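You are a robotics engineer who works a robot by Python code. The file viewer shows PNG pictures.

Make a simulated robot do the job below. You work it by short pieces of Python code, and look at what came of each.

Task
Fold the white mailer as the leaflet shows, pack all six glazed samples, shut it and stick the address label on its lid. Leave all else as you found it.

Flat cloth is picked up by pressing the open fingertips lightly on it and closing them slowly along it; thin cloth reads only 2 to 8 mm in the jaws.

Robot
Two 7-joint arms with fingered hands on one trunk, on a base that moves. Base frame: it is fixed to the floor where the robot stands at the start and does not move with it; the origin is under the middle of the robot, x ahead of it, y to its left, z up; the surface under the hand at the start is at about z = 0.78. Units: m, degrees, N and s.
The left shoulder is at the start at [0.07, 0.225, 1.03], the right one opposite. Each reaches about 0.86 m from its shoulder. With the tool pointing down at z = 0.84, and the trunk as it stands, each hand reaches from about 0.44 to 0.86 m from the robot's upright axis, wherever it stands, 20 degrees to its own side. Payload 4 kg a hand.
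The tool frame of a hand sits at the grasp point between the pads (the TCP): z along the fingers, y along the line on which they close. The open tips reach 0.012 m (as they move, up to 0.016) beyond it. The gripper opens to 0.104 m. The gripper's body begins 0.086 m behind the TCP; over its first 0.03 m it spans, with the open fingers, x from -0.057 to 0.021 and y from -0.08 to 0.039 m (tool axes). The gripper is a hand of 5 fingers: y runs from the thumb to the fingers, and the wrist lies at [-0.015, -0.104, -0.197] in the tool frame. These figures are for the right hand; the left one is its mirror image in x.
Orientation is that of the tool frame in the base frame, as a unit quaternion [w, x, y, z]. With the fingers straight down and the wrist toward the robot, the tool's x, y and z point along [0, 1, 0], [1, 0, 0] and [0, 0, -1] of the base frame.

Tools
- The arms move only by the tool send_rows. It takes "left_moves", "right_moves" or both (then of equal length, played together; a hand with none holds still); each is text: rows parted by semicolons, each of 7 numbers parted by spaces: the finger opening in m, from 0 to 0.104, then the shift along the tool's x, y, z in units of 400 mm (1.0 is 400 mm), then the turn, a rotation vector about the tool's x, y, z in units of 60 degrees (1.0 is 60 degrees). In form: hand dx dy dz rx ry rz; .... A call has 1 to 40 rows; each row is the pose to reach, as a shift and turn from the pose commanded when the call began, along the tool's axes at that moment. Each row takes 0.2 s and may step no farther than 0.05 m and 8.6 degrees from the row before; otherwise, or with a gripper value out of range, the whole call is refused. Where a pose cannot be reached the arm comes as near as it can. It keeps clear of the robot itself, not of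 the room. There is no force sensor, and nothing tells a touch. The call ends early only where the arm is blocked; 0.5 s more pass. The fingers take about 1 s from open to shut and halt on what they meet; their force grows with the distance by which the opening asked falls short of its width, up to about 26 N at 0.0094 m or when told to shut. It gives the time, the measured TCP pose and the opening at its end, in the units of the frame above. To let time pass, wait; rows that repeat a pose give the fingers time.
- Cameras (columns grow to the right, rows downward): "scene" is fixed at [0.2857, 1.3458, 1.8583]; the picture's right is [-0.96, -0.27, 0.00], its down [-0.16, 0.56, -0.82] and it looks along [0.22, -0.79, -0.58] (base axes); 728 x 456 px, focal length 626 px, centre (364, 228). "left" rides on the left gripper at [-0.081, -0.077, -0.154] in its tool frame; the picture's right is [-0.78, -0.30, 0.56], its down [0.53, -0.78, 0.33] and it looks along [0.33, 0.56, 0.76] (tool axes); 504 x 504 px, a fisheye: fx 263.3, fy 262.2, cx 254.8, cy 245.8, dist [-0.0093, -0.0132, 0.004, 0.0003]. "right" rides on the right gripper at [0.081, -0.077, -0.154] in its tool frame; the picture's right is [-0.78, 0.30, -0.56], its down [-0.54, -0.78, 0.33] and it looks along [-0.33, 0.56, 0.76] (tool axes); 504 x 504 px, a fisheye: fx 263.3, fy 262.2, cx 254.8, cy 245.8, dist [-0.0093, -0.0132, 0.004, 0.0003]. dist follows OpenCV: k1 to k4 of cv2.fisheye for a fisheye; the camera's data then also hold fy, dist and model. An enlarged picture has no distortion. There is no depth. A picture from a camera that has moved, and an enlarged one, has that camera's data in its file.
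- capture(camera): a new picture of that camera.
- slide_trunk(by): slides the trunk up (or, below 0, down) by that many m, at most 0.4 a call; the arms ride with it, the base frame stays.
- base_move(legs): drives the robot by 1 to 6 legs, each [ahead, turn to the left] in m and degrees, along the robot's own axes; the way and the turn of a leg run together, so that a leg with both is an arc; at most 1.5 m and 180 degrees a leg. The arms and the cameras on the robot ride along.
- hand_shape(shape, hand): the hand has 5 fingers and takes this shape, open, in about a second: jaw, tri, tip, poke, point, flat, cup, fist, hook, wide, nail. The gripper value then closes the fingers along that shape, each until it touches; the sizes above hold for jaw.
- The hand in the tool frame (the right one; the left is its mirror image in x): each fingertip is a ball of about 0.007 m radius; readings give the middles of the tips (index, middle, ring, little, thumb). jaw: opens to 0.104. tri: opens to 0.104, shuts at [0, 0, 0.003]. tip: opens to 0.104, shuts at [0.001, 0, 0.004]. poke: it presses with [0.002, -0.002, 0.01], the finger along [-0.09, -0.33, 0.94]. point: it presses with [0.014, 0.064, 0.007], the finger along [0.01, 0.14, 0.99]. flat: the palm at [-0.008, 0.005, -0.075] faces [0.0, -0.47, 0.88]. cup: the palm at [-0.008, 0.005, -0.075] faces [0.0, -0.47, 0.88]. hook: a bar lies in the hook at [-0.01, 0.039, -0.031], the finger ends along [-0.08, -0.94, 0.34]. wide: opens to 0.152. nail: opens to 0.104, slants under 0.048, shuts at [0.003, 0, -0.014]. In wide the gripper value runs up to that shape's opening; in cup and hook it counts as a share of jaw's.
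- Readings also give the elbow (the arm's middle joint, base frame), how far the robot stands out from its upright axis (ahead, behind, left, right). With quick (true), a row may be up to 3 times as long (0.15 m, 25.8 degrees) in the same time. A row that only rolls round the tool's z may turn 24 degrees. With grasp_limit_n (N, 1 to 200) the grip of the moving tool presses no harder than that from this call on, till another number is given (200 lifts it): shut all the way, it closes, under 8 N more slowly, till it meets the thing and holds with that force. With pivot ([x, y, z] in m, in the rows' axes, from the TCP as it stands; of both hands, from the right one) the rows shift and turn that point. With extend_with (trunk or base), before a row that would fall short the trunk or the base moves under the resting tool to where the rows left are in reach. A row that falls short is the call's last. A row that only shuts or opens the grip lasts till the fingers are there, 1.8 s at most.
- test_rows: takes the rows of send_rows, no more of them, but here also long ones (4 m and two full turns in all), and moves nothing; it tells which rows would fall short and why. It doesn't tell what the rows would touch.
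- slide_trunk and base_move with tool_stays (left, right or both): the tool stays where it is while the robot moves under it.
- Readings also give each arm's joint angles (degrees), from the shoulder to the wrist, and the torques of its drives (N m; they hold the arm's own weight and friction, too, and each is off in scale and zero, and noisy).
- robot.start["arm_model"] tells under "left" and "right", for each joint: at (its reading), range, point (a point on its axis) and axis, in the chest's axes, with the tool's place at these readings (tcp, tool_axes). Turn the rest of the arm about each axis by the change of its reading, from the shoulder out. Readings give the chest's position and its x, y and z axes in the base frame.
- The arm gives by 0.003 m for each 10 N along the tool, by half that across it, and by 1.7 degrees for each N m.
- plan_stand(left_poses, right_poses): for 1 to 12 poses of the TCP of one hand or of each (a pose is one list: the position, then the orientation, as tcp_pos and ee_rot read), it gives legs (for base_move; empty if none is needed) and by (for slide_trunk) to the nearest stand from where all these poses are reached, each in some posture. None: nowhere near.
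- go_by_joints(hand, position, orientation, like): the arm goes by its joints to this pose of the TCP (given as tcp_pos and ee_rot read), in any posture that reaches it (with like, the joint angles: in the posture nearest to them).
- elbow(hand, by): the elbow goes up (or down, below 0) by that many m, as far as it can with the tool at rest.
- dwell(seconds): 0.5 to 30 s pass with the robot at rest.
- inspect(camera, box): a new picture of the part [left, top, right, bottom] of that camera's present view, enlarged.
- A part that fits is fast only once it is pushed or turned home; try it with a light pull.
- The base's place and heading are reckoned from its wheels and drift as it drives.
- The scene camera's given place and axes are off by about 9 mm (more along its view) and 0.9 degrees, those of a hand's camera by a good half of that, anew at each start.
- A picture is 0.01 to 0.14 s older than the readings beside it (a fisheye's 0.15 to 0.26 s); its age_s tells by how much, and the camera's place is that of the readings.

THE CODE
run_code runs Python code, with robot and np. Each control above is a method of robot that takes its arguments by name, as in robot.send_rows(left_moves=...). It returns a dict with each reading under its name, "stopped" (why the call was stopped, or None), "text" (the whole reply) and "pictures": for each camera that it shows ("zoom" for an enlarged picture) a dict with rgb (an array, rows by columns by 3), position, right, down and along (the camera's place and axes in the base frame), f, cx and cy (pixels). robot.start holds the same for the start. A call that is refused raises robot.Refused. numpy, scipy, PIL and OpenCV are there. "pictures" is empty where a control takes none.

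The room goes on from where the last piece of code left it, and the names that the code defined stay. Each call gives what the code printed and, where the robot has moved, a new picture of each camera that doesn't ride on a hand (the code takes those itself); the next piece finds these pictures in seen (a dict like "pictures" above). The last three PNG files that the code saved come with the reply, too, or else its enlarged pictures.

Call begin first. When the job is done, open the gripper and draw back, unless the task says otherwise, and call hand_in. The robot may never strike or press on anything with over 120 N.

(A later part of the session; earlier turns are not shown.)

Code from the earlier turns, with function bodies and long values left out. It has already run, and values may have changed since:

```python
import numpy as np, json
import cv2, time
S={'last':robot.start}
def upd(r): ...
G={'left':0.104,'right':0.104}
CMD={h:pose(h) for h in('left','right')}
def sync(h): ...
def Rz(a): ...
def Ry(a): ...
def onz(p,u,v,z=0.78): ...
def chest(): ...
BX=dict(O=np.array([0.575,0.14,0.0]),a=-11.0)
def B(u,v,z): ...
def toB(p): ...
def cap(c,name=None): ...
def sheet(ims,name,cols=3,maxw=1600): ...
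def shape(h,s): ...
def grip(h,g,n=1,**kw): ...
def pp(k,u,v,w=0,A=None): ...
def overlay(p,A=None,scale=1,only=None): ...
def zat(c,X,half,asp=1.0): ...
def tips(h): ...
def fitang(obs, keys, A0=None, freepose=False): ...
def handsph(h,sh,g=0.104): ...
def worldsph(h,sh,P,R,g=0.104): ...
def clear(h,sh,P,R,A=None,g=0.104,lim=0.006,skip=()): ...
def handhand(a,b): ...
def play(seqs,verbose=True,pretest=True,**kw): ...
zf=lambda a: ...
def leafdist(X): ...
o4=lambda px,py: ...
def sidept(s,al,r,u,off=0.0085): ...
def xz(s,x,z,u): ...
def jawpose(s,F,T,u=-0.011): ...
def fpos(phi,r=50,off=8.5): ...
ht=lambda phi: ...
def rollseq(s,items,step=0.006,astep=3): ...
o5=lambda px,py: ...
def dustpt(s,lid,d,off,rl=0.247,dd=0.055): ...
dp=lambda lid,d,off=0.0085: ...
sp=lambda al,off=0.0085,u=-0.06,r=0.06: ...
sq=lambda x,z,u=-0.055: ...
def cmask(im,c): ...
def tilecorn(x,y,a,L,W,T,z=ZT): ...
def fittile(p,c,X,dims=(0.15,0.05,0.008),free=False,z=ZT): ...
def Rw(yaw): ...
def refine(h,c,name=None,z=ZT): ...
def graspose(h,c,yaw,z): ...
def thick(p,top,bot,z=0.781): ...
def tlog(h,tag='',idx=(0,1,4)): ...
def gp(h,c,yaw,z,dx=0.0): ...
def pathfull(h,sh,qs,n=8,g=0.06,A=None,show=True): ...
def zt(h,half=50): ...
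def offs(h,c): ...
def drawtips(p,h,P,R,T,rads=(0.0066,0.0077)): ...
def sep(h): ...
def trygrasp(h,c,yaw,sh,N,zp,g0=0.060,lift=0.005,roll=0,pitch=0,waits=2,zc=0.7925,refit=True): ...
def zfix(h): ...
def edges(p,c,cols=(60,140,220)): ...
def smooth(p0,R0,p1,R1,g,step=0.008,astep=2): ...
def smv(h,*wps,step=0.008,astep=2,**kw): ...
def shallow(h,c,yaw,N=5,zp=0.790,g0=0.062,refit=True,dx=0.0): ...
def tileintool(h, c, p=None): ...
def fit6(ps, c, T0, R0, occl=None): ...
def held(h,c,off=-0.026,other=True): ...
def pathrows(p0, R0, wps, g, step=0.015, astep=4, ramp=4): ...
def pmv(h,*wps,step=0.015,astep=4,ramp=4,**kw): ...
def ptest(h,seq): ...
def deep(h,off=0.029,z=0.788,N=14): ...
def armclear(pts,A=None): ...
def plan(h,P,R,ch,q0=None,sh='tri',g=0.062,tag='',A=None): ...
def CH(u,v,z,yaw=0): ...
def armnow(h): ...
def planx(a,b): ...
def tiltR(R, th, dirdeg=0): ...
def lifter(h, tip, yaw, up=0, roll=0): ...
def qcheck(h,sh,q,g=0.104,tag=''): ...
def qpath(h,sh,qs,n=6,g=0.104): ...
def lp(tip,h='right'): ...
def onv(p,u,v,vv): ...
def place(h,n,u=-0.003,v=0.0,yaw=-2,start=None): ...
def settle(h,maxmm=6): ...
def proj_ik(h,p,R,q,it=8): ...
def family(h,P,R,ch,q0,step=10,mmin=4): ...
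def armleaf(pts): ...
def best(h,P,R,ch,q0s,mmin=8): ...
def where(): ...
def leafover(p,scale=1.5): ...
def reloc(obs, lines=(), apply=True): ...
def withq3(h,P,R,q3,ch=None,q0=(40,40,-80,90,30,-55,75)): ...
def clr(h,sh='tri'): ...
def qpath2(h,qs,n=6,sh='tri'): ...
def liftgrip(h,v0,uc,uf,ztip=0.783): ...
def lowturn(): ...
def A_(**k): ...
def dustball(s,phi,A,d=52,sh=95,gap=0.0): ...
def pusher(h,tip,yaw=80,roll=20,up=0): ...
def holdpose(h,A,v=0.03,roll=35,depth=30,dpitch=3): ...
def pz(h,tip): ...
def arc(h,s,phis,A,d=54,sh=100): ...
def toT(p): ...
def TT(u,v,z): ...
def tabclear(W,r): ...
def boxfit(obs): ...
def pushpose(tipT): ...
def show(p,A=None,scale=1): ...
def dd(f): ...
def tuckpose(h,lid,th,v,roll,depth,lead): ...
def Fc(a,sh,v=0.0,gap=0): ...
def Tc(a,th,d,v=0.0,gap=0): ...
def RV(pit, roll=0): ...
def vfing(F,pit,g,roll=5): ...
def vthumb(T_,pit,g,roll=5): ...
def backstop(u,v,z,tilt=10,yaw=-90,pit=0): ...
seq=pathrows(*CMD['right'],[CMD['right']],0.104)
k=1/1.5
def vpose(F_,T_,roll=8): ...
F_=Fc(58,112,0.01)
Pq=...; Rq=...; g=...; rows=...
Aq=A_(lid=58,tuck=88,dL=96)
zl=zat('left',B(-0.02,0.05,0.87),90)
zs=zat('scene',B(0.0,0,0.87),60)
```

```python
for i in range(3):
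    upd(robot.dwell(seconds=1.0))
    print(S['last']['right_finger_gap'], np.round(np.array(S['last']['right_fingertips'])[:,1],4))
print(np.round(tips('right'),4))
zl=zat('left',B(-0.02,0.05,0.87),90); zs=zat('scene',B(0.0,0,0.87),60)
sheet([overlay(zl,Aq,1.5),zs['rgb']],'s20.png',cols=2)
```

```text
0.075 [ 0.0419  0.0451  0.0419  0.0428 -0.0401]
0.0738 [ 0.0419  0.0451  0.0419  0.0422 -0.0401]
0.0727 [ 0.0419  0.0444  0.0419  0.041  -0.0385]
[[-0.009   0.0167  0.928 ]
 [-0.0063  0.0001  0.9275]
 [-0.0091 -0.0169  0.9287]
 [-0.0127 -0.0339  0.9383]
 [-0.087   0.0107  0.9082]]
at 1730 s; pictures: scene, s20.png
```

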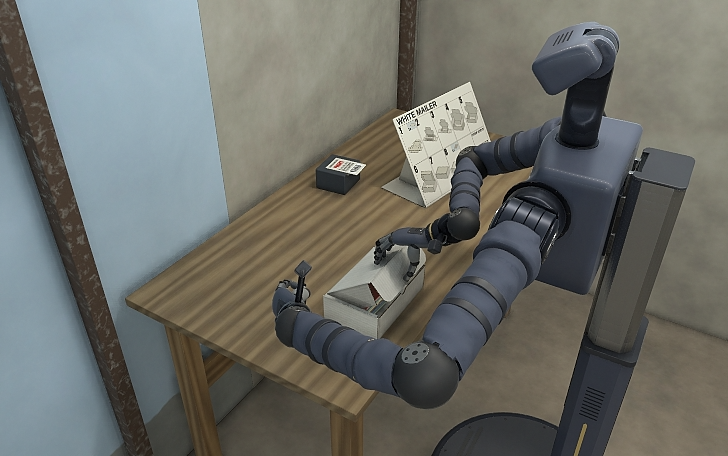

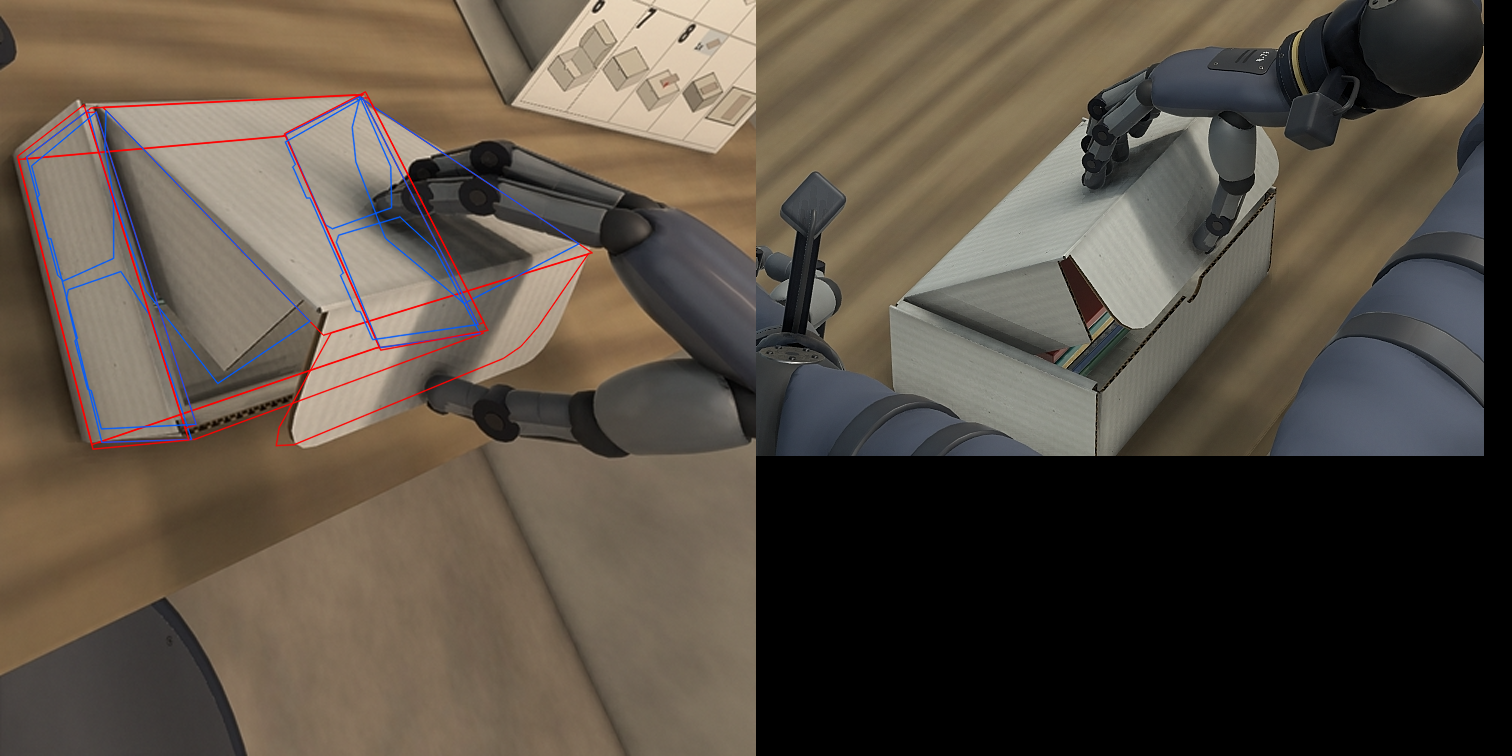

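```python
grip('right',0.064,1)
Aq=A_(lid=55,tuck=86,dL=96)
def sphclear(h,sh,P,R,A,g,panel='back'):
    N_,W_,r_=worldsph(h,sh,P,R,g); out={}
    for n,w,r in zip(N_,W_,r_):
        if w[2]<0.865: out[n]=min(out.get(n,9),round((w[0]-r-0.078)*1000,1))
    return out
for yaw in (-90,-88,-86,-84):
    Pk,Rk=backstop(0.092,0.035,0.833,10,yaw,12); print(yaw,sphclear('left','jaw',Pk,Rk,Aq,0.104))
Pk,Rk=backstop(0.094,0.035,0.833,10,-88,12)
ch=chest(); q=np.array(S['last']['left_joint angles'])
wk=[backstop(0.13,0.20,0.96,5,-88,35),backstop(0.135,0.06,0.90,10,-88,12),backstop(0.12,0.035,0.833,10,-88,12),(Pk,Rk)]
for w in wk:
    q=plan('left',w[0],w[1],ch,q,sh='jaw',g=0.104,A=Aq); print('    ',handhand(('left','jaw',w[0],w[1],0.104),('right','jaw',*CMD['right'],0.064)))
ptest('left',pathrows(*CMD['left'],wk,0.104))
```

```text
right at [0.5262 0.1698 0.9212] err [ 0.0001  0.0007 -0.    ] aerr 0.1 gap 0.0694 t 1731.3 q [57.5, 13.7, -98.3, 123.0, 2.1, -102.9, 104.1]
-90 {'idxP': np.float64(6.0), 'idxM': np.float64(3.7), 'idxD': np.float64(2.6), 'palm': 9, 'midP': 9, 'midM': 9, 'midD': 9, 'ringP': 9, 'ringM': 9, 'ringD': 9, 'litP': 9, 'litM': 9, 'litD': 9, 'thB': np.float64(3.8), 'thM': np.float64(4.4), 'thD': np.float64(4.4), 'wrist': 9, 'cam': np.float64(-62.4), 'brk': np.float64(-47.7)}
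-88 {'idxP': np.float64(7.3), 'idxM': np.float64(5.5), 'idxD': np.float64(4.6), 'palm': 9, 'midP': 9, 'midM': 9, 'midD': 9, 'ringP': 9, 'ringM': 9, 'ringD': 9, 'litP': 9, 'litM': 9, 'litD': 9, 'thB': np.float64(2.0), 'thM': np.float64(2.5), 'thD': np.float64(2.5), 'wrist': 9, 'cam': np.float64(-66.5), 'brk': np.float64(-51.8)}
-86 {'idxP': np.float64(8.6), 'idxM': np.float64(7.2), 'idxD': np.float64(6.6), 'palm': 9, 'midP': 9, 'midM': 9, 'midD': 9, 'ringP': 9, 'ringM': 9, 'ringD': 9, 'litP': 9, 'litM': 9, 'litD': 9, 'thB': np.float64(0.2), 'thM': np.float64(0.5), 'thD': np.float64(0.5), 'wrist': np.float64(4.6), 'cam': np.float64(-70.4), 'brk': np.float64(-55.8)}
-84 {'idxP': 9, 'idxM': 9, 'idxD': np.float64(8.6), 'palm': 9, 'midP': 9, 'midM': 9, 'midD': 9, 'ringP': 9, 'ringM': 9, 'ringD': 9, 'litP': 9, 'litM': 9, 'litD': 9, 'thB': np.float64(-1.6), 'thM': np.float64(-1.5), 'thD': np.float64(-1.5), 'wrist': np.float64(-0.3), 'cam': np.float64(-74.3), 'brk': np.float64(-59.7)}
 [0.13 0.2  0.96] [ 51  34 -32  46 118 -94 -87] m21 arm(box,leaf) (234, 'lid', 846) handleaf 637 elb [-0.16  0.36  1.08] {}
     ('idxD', 'idxD', 190)
 [0.135 0.06  0.9  ] [ 56  23 -51  55 100 -80 -68] m35 arm(box,leaf) (147, 'lid', 661) handleaf 481 elb [-0.12  0.3   1.08] {}
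     ('idxM', 'midM', 128)
 [0.12  0.035 0.833] [ 51  19 -52  50  98 -74 -73] m40 arm(box,leaf) (99, 'lid', 628) handleaf 449 elb [-0.13  0.27  1.05] {'back': ('thM', 30), 'lid': ('thM', 31), 'eBL': ('thM', 38), 'dL': ('thM', 38), 'sL': ('thM', 39), 'iL': ('thM', 40)}
     ('palm', 'midM', 120)
 [0.094 0.035 0.833] [ 47  23 -52  61  97 -73 -69] m42 arm(box,leaf) (98, 'lid', 629) handleaf 448 elb [-0.15  0.3   1.04] {'base': ('thD', 30), 'back': ('thM', 4), 'lid': ('thM', 5), 'eBL': ('thM', 20), 'dL': ('thM', 17), 'sL': ('thM', 22), 'spL': ('thM', 21), 'iL': ('thM', 19)}
     ('palm', 'midM', 95)
at 1731 s; pictures: scene
```

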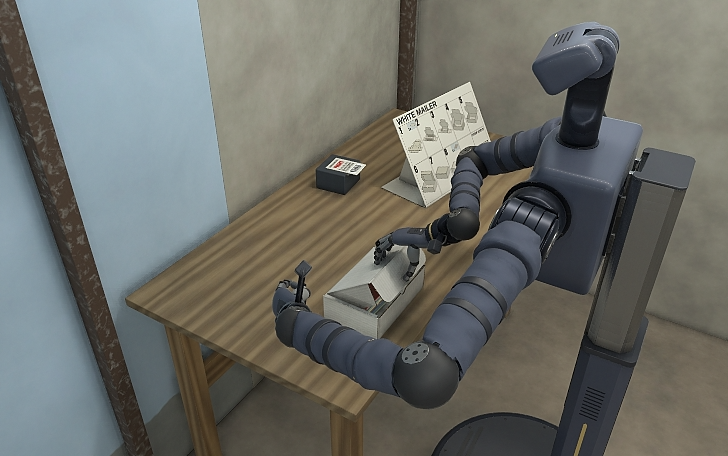

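```python
sync('left')
pmv('left',wk[0],step=0.02,astep=5)
shape('left','jaw')
grip('left',0.104,1)
pmv('left',wk[1],wk[2],step=0.015)
sync('left')
pmv('left',backstop(0.094,0.035,0.833,10,-89,12),step=0.008)
print(np.round(tips('left'),4))
pl=cap('left'); pr=cap('right'); zs=zat('scene',B(0.0,0,0.87),70)
sheet([overlay(pl,Aq,1.5),overlay(pr,Aq,1.5),zs['rgb']],'s21.png',cols=2)
```

```text
left at [0.7531 0.3022 0.9593] err [ 0.001   0.0018 -0.0007] aerr 0.2 gap 0.0 t 1736.1 q [51.7, 35.0, -34.5, 45.8, 119.1, -93.4, -88.0]
left at [0.7532 0.3022 0.9596] err [ 0.0011  0.0018 -0.0004] aerr 0.2 gap 0.1039 t 1737.7 q [51.6, 35.0, -34.5, 45.9, 119.1, -93.4, -87.9]
left at [0.6953 0.1439 0.8341] err [ 0.0001 -0.0013  0.0011] aerr 0.3 gap 0.1039 t 1741.7 q [50.9, 18.3, -50.8, 49.5, 97.0, -75.0, -74.1]
left at [0.6705 0.1544 0.8316] err [ 0.0002  0.0017 -0.0014] aerr 0.4 gap 0.1039 t 1743.6 q [47.5, 23.3, -52.5, 60.2, 97.9, -72.6, -69.8]
[[ 0.0904 -0.023   0.8414]
 [ 0.1065 -0.0217  0.8375]
 [ 0.1247 -0.0209  0.8384]
 [ 0.1423 -0.0143  0.855 ]
 [ 0.0909  0.0939  0.8179]]
at 1744 s; pictures: scene, s21.png
```

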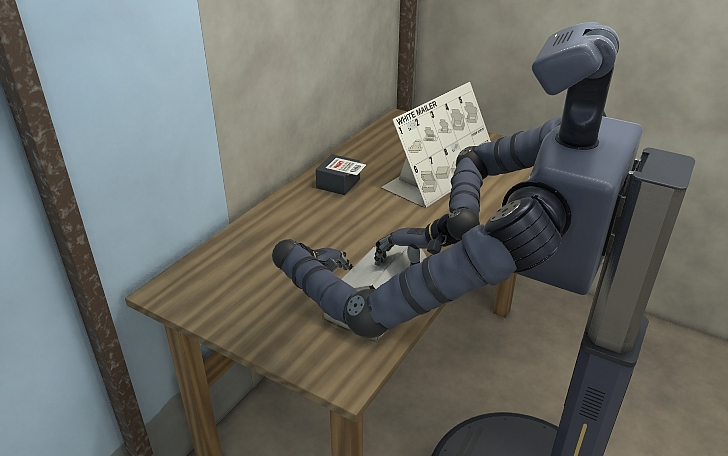

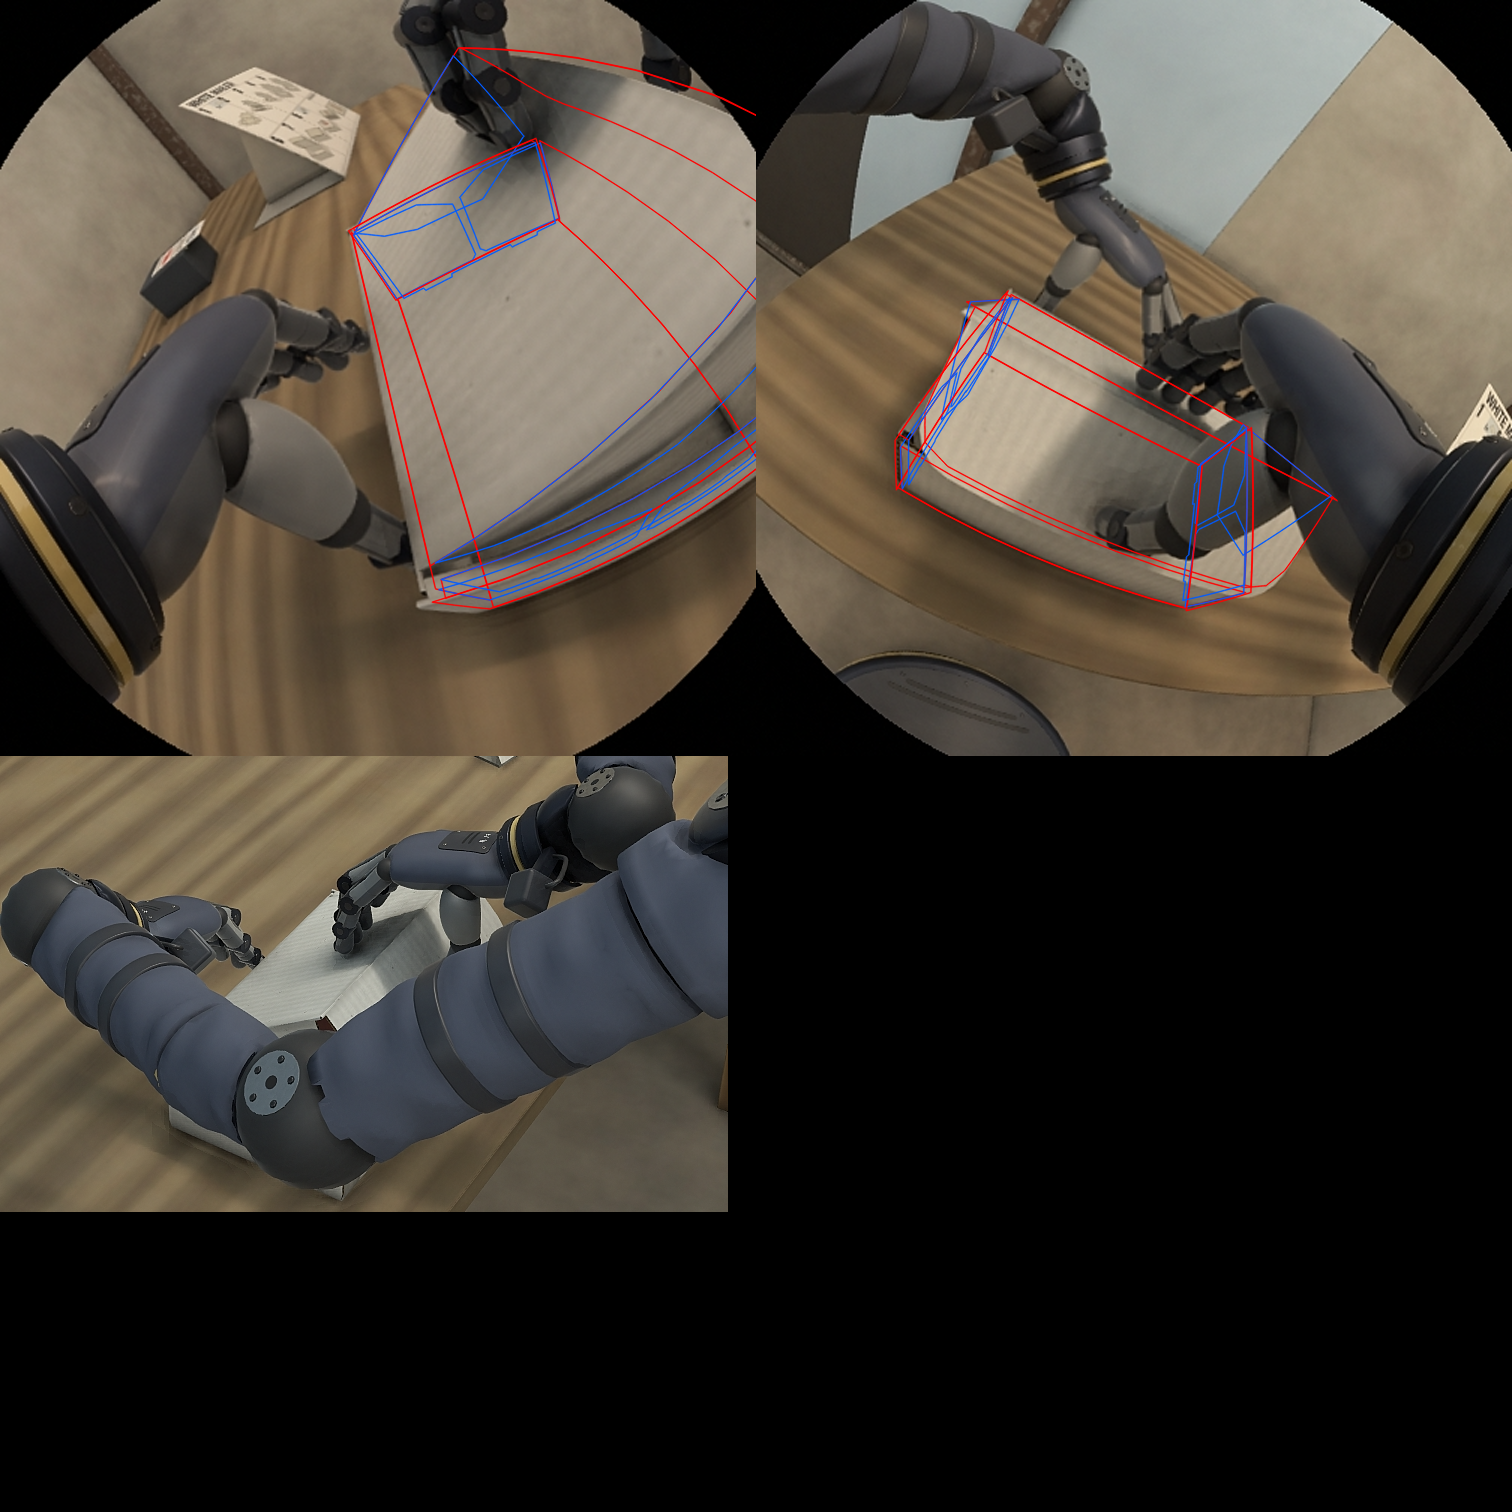

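```python
pmv('left',backstop(0.0905,0.035,0.834,10,-89,12),step=0.004)
print(np.round(tips('left'),4))
print(np.round(tips('right'),4))
P0,R0r=CMD['right']
dB=lambda du,dv,dz: Rz(BX['a'])@np.array([du,dv,dz])
pmv('right',(P0+dB(0.010,0,-0.008),R0r),step=0.003)
print(np.round(tips('right'),4)); print(np.round(tips('left'),4))
print('target',Tc(58,105,47),Fc(58,100))
Aq=A_(lid=57,tuck=99,dL=96)
pr=cap('right'); zr=zat('right',B(-0.075,0.06,0.87),70); pl=cap('left')
sheet([overlay(zr,Aq,1.5),overlay(pl,Aq,1.5),zr['rgb']],'s22.png',cols=2)
```

```text
left at [0.6694 0.1558 0.8321] err [ 0.0024  0.0021 -0.0019] aerr 0.3 gap 0.0993 t 1744.8 q [47.2, 23.6, -52.5, 61.0, 97.8, -72.5, -69.5]
[[ 0.0888 -0.022   0.8419]
 [ 0.105  -0.0207  0.838 ]
 [ 0.1231 -0.02    0.839 ]
 [ 0.1407 -0.0134  0.8555]
 [ 0.089   0.0953  0.8184]]
[[-0.0114  0.0163  0.927 ]
 [-0.0104 -0.0003  0.9243]
 [-0.0102 -0.0164  0.9276]
 [-0.0113 -0.033   0.9379]
 [-0.0876  0.0102  0.906 ]]
right at [0.5353 0.1661 0.9124] err [-0.0003 -0.0001 -0.0008] aerr 0.2 gap 0.0661 t 1746.9 q [57.3, 14.4, -98.2, 121.2, 2.0, -100.4, 103.8]
[[-0.0006  0.0155  0.9195]
 [ 0.0005 -0.0012  0.9168]
 [ 0.0007 -0.0172  0.9201]
 [-0.0005 -0.0338  0.9304]
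 [-0.0769  0.0099  0.8992]]
[[ 0.0887 -0.0222  0.842 ]
 [ 0.1049 -0.0209  0.8382]
 [ 0.123  -0.0202  0.8391]
 [ 0.1407 -0.0137  0.8557]
 [ 0.0886  0.0957  0.8182]]
target [-0.073   0.      0.8973] [-0.0038 -0.      0.9202]
at 1747 s; pictures: scene, s22.png
```

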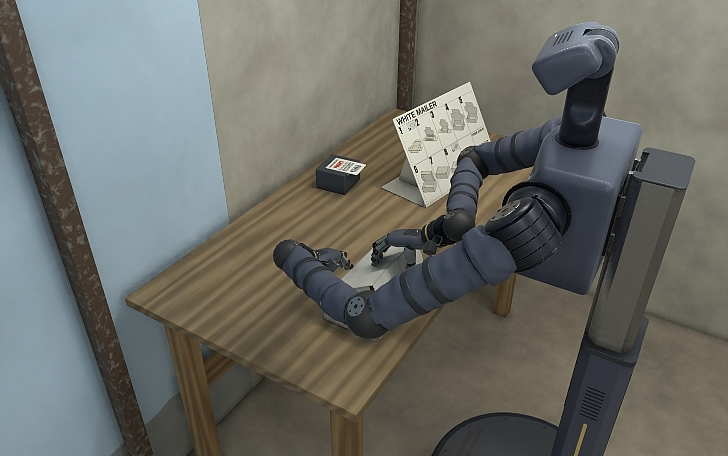

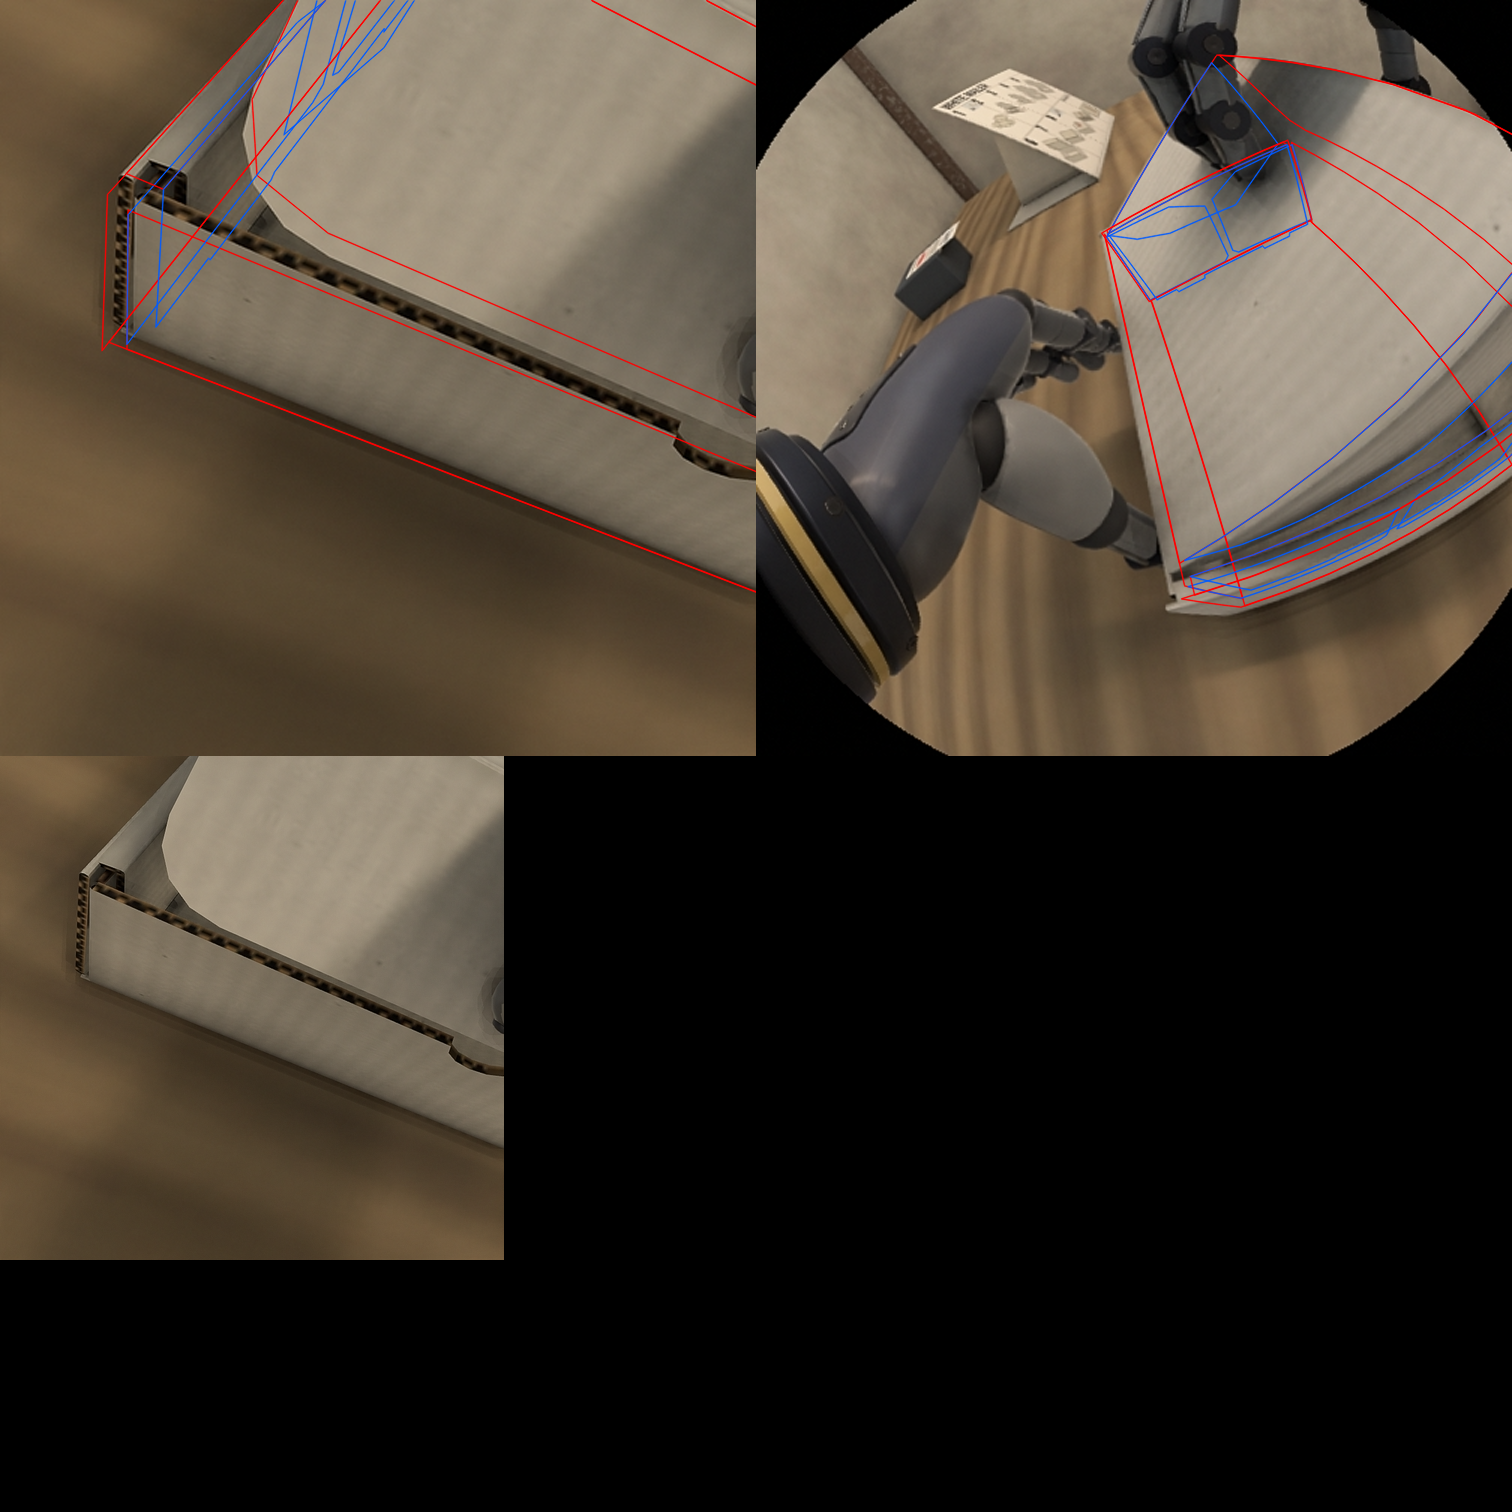

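```python
P0,R0r=CMD['right']
pmv('right',(P0+dB(0.007,0,-0.002),R0r),step=0.003)
print(np.round(tips('right'),4)); print(np.round(tips('left'),4))
Aq=A_(lid=60,tuck=103,dL=96)
pr=cap('right'); zr=zat('right',B(-0.06,0.07,0.89),95); pl=cap('left')
sheet([overlay(zr,Aq,1.5),overlay(pl,Aq,1.5),cv2.resize(zr['rgb'],None,fx=1.5,fy=1.5) if 'cv2' in globals() else zr['rgb'],overlay(pr,Aq,1.5)],'s23.png',cols=2)
```

```text
right at [0.5424 0.165  0.9116] err [0.     0.0008 0.0004] aerr 0.1 gap 0.0629 t 1748.6 q [57.4, 14.7, -97.7, 120.2, 2.3, -99.1, 103.5]
[[ 0.0066  0.0164  0.9187]
 [ 0.0076 -0.0002  0.916 ]
 [ 0.0078 -0.0163  0.9193]
 [ 0.0066 -0.0329  0.9296]
 [-0.0698  0.0102  0.8995]]
[[ 0.0888 -0.0218  0.8416]
 [ 0.105  -0.0206  0.8378]
 [ 0.1231 -0.0199  0.8387]
 [ 0.1408 -0.0133  0.8553]
 [ 0.0891  0.0951  0.8192]]
at 1750 s; pictures: scene, s23.png
```

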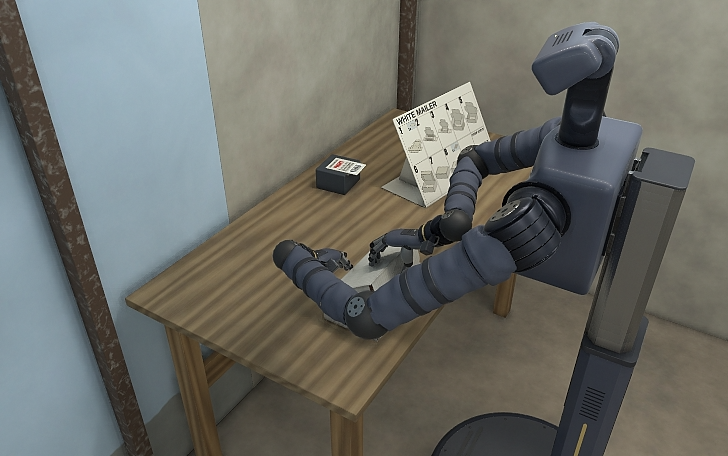

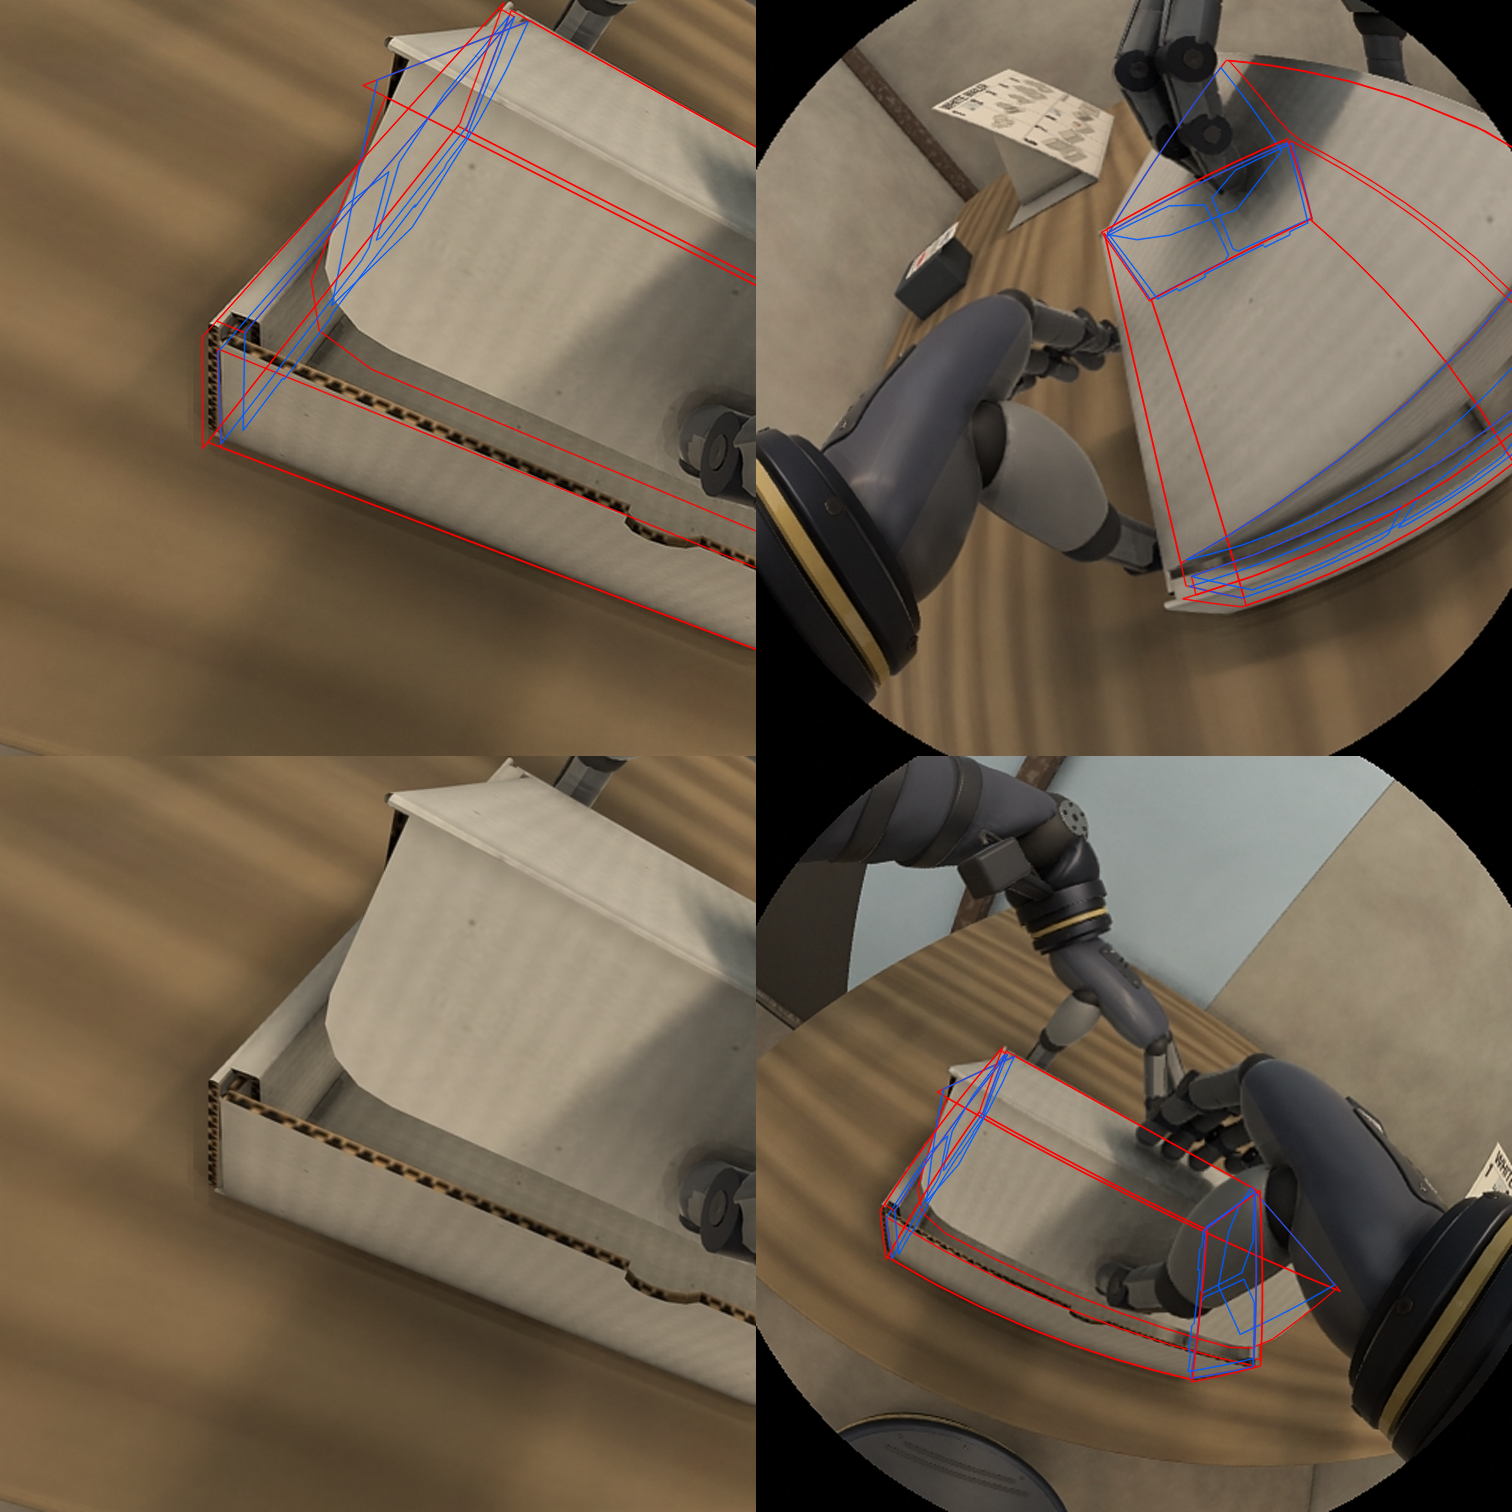

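```python
BXs=dict(BX)
print(boxfit([(zr,228*k,341*k,(-0.0791,0.118,0.857)),(zr,628*k,519*k,(-0.0791,0.012,0.857)),(zr,510*k,3*k,(0.0785,0.122,0.859))]) if False else '')
for nm,px,X in [('front top left',(228,338),(-0.0791,0.118)),('notch',(629,518),(-0.0791,0.012))]:
    print(nm,toB(onz(zr,px[0]*k,px[1]*k,0.857)))
BX['O']=BXs['O']+dB(0.0015,0,0)
Af=fitang([(zr,(392*k,42*k),'lid',(303.5,110)),(zr,(393*k,350*k),'tuck',(373,86)),(zr,(326*k,268*k),'tuck',(358,105.5))],['lid','tuck'],Aq)
print(np.round(toB(pp('tuck',373,0,0,Af)),4), np.linalg.norm((toB(pp('tuck',373,0,-1.5,Af))-np.array([0.0765,0,0.8595]))[[0,2]]))
T_=tips('right')[4]
for a in (54,55,56,57,58):
    for th in (100,104,108):
        print(a,th,np.round(Tc(a,th,48),4),end=' | ')
    print()
print(T_)
```

```text
front top left [-0.0754  0.1184  0.857 ]
notch [-0.0788  0.0111  0.857 ]
{'lid': np.float64(56.9), 'tuck': np.float64(103.2)} [] res [1.1 2.4 1.8]
[-0.0732  0.      0.8769] 0.15218279963609072
54 100 [-0.0739  0.      0.909 ] | 54 104 [-0.0711 -0.      0.9071] | 54 108 [-0.0682 -0.      0.9054] | 
55 100 [-0.0748  0.      0.9064] | 55 104 [-0.0719  0.      0.9046] | 55 108 [-0.0689  0.      0.9029] | 
56 100 [-0.0756 -0.      0.9038] | 56 104 [-0.0727  0.      0.902 ] | 56 108 [-0.0697 -0.      0.9004] | 
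57 100 [-0.0763 -0.      0.9011] | 57 104 [-0.0734  0.      0.8994] | 57 108 [-0.0704  0.      0.8978] | 
58 100 [-0.077  -0.      0.8984] | 58 104 [-0.074   0.      0.8967] | 58 108 [-0.071   0.      0.8952] | 
[-0.0713  0.0102  0.8995]
at 1750 s; pictures: none, as the robot has not moved
```

```python
P0,R0r=CMD['right']
P1=P0+dB(0.003,0,-0.001)
Hh=B(0.0765,0,0.8595)
def abouthinge(P,R,deg):
    Q=Rz(BX['a'])@Ry(-deg)@Rz(-BX['a']); return Hh+Q@(P-Hh),Q@R
print(toB(abouthinge(P1,R0r,11)[0]))
pmv('right',(P1,R0r),*[abouthinge(P1,R0r,d) for d in (4,8,11)],step=0.004,astep=2)
print(np.round(tips('right'),4)); print(np.round(tips('left'),4))
Aq=A_(lid=68,tuck=105,dL=96)
pr=cap('right'); zr=zat('right',B(-0.06,0.05,0.87),110); pl=cap('left')
sheet([overlay(zr,Aq,1.5),overlay(pl,Aq,1.5),cv2.resize(zr['rgb'],None,fx=1.5,fy=1.5),overlay(pr,Aq,1.5)],'s24.png',cols=2)
```

```text
[-0.0381  0.0094  0.8889]
right at [0.5378 0.1667 0.8884] err [-0.      0.0011 -0.0005] aerr 0.1 gap 0.0638 t 1754.1 q [54.8, 12.8, -107.3, 117.0, -13.9, -101.3, 108.5]
[[-0.0019  0.0167  0.9027]
 [-0.0004  0.      0.9003]
 [-0.0008 -0.0161  0.9035]
 [-0.004  -0.0327  0.9134]
 [-0.072   0.011   0.8679]]
[[ 0.0863 -0.0219  0.8415]
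 [ 0.1025 -0.0207  0.8378]
 [ 0.1206 -0.02    0.8387]
 [ 0.1382 -0.0135  0.8554]
 [ 0.0871  0.0917  0.8195]]
at 1755 s; pictures: scene, s24.png
```

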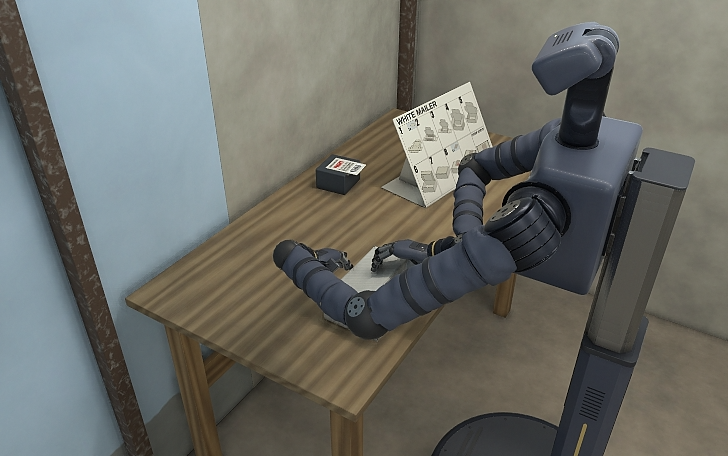

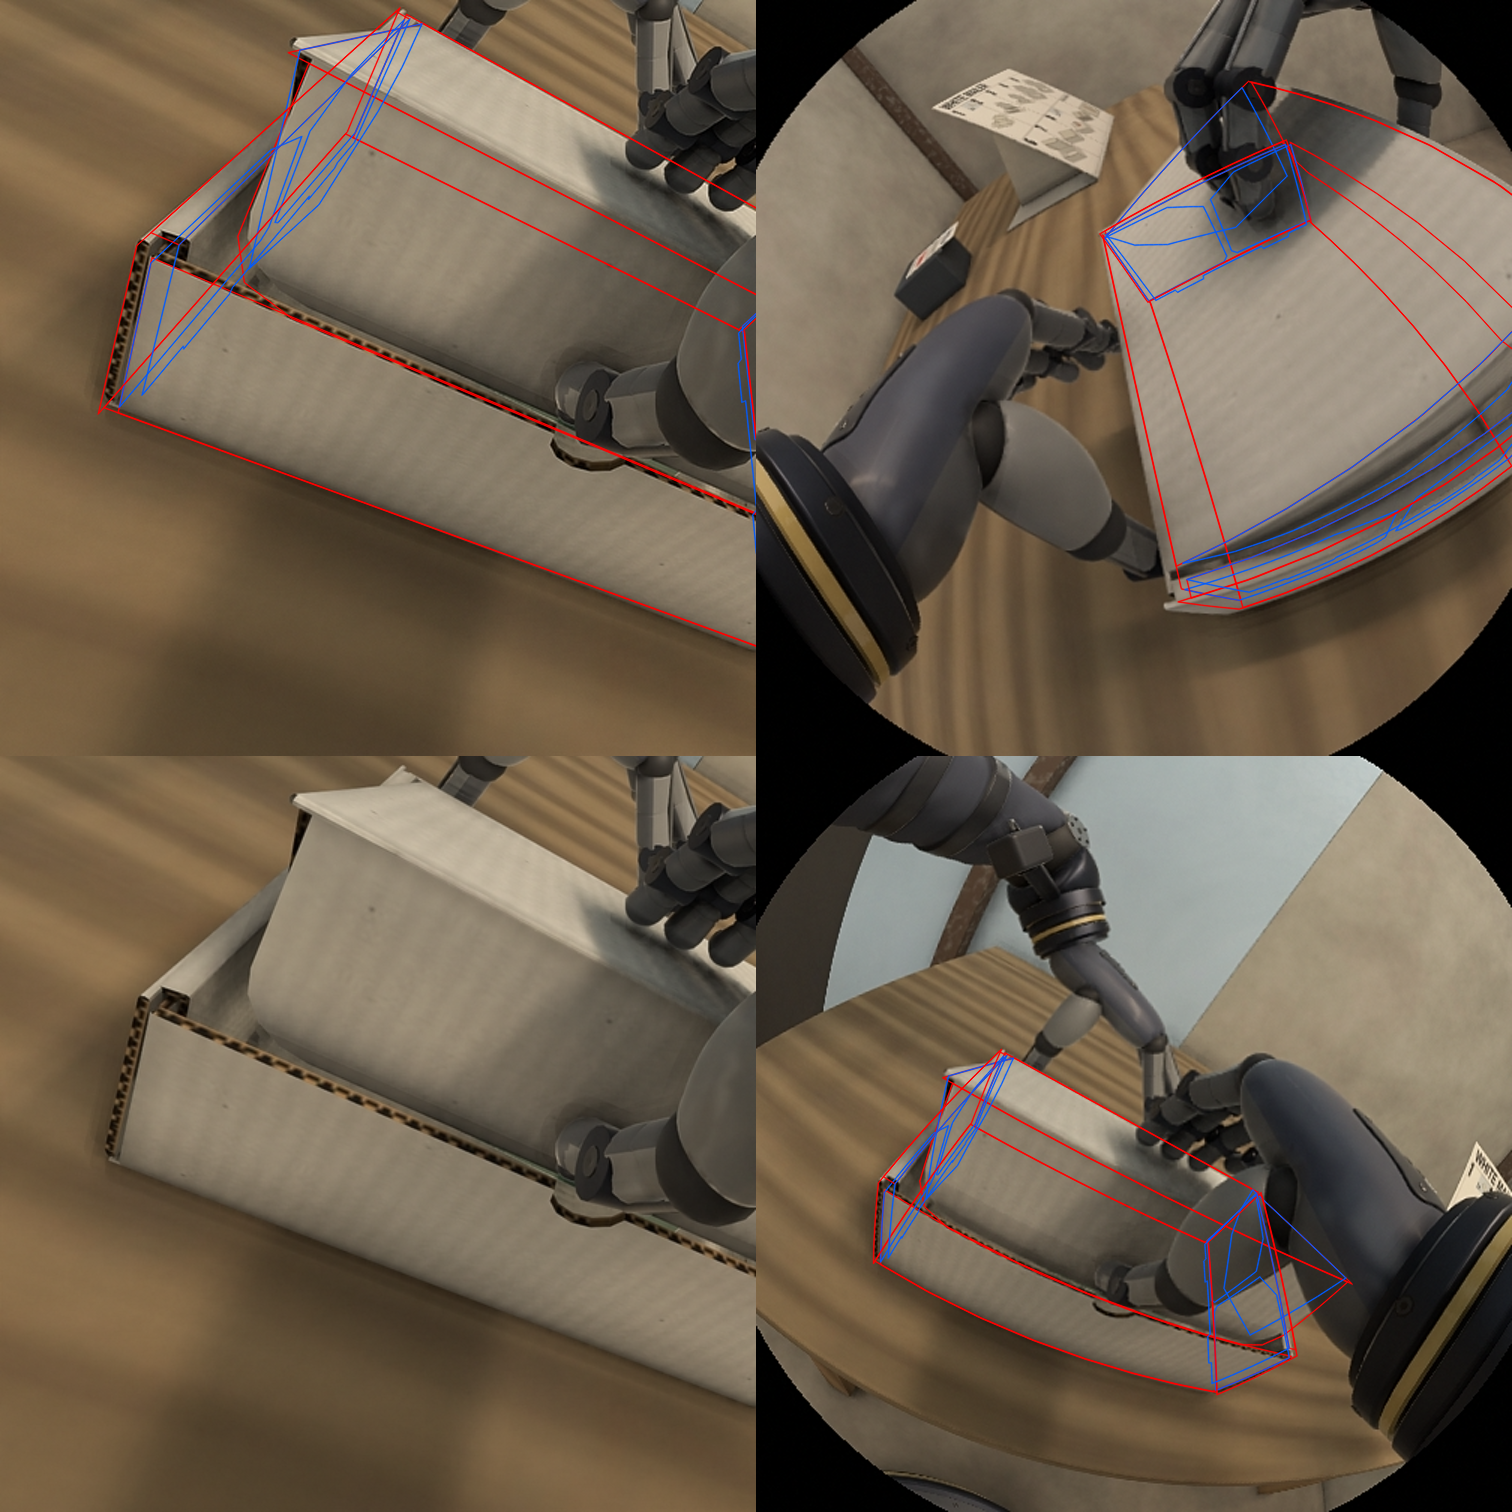

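```python
Rr=CMD['right'][1]; Rb_=Rz(-BX['a'])@Rr
print('pitch',np.degrees(np.arctan2(Rb_[2,1],Rb_[0,1])), S['last']['right_fingertips'])
rows=[]
for a,pit,g,n in [(69,22.5,0.064,2),(70.5,20,0.064,2),(72,18,0.068,1),(73,16.5,0.073,1),(74,15,0.078,1),(75.5,13.5,0.083,1),(77,12,0.088,1),(78,11,0.092,3)]:
    Pq,Rq=vfing(Fc(a,88,0.01),pit,g,8); rows+=[(Pq,Rq,g)]*n
    print(a,np.round(toB(Pq),4),np.round(toB(Pq+Rq@np.array([0,-g/2-0.008,0.004])),4))
print(np.round(toB(CMD['right'][0]),4))
```

```text
pitch 26.07351964906465 [[0.0057, 0.0392, 0.004], [-0.0112, 0.0395, 0.0045], [-0.0267, 0.0405, -0.0008], [-0.0417, 0.042, -0.0133], [0.0, -0.0391, 0.0038]]
69 [-0.04    0.0095  0.8877] [-0.0754  0.0101  0.8688]
70.5 [-0.0414  0.0095  0.8873] [-0.0777  0.0101  0.8699]
72 [-0.0446  0.0095  0.8859] [-0.0834  0.0101  0.8692]
73 [-0.0479  0.0095  0.8848] [-0.0894  0.0101  0.8684]
74 [-0.0511  0.0095  0.8839] [-0.0955  0.0101  0.8679]
75.5 [-0.0545  0.0095  0.8823] [-0.1017  0.0101  0.8669]
77 [-0.0579  0.0095  0.8809] [-0.108   0.0101  0.8662]
78 [-0.0605  0.0095  0.8799] [-0.1127  0.0101  0.8657]
[-0.0381  0.0094  0.8889]
at 1755 s; pictures: none, as the robot has not moved
```

```python
play({'right':rows})
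print(np.round(tips('right'),4)); print(np.round(tips('left'),4))
Aq=A_(lid=78,tuck=98,dL=96)
pr=cap('right'); zr=zat('right',B(-0.06,0.03,0.87),130); pl=cap('left')
sheet([overlay(zr,Aq,1.5),overlay(pl,Aq,1.5),cv2.resize(zr['rgb'],None,fx=1.5,fy=1.5),overlay(pr,Aq,1.5)],'s25.png',cols=2)
```

```text
right at [0.5179 0.1729 0.8794] err [ 0.0015  0.0008 -0.0005] aerr 0.8 gap 0.0925 t 1760.0 q [54.0, 14.6, -99.9, 119.5, 1.4, -98.4, 105.5]
[[-0.0062  0.0176  0.8874]
 [-0.0038  0.0009  0.8859]
 [-0.0044 -0.0158  0.8873]
 [-0.0097 -0.0337  0.9008]
 [-0.1117  0.0111  0.8651]]
[[ 0.0865 -0.0223  0.8413]
 [ 0.1027 -0.0211  0.8375]
 [ 0.1208 -0.0203  0.8385]
 [ 0.1385 -0.0138  0.8551]
 [ 0.0873  0.0914  0.8192]]
at 1761 s; pictures: scene, s25.png
```

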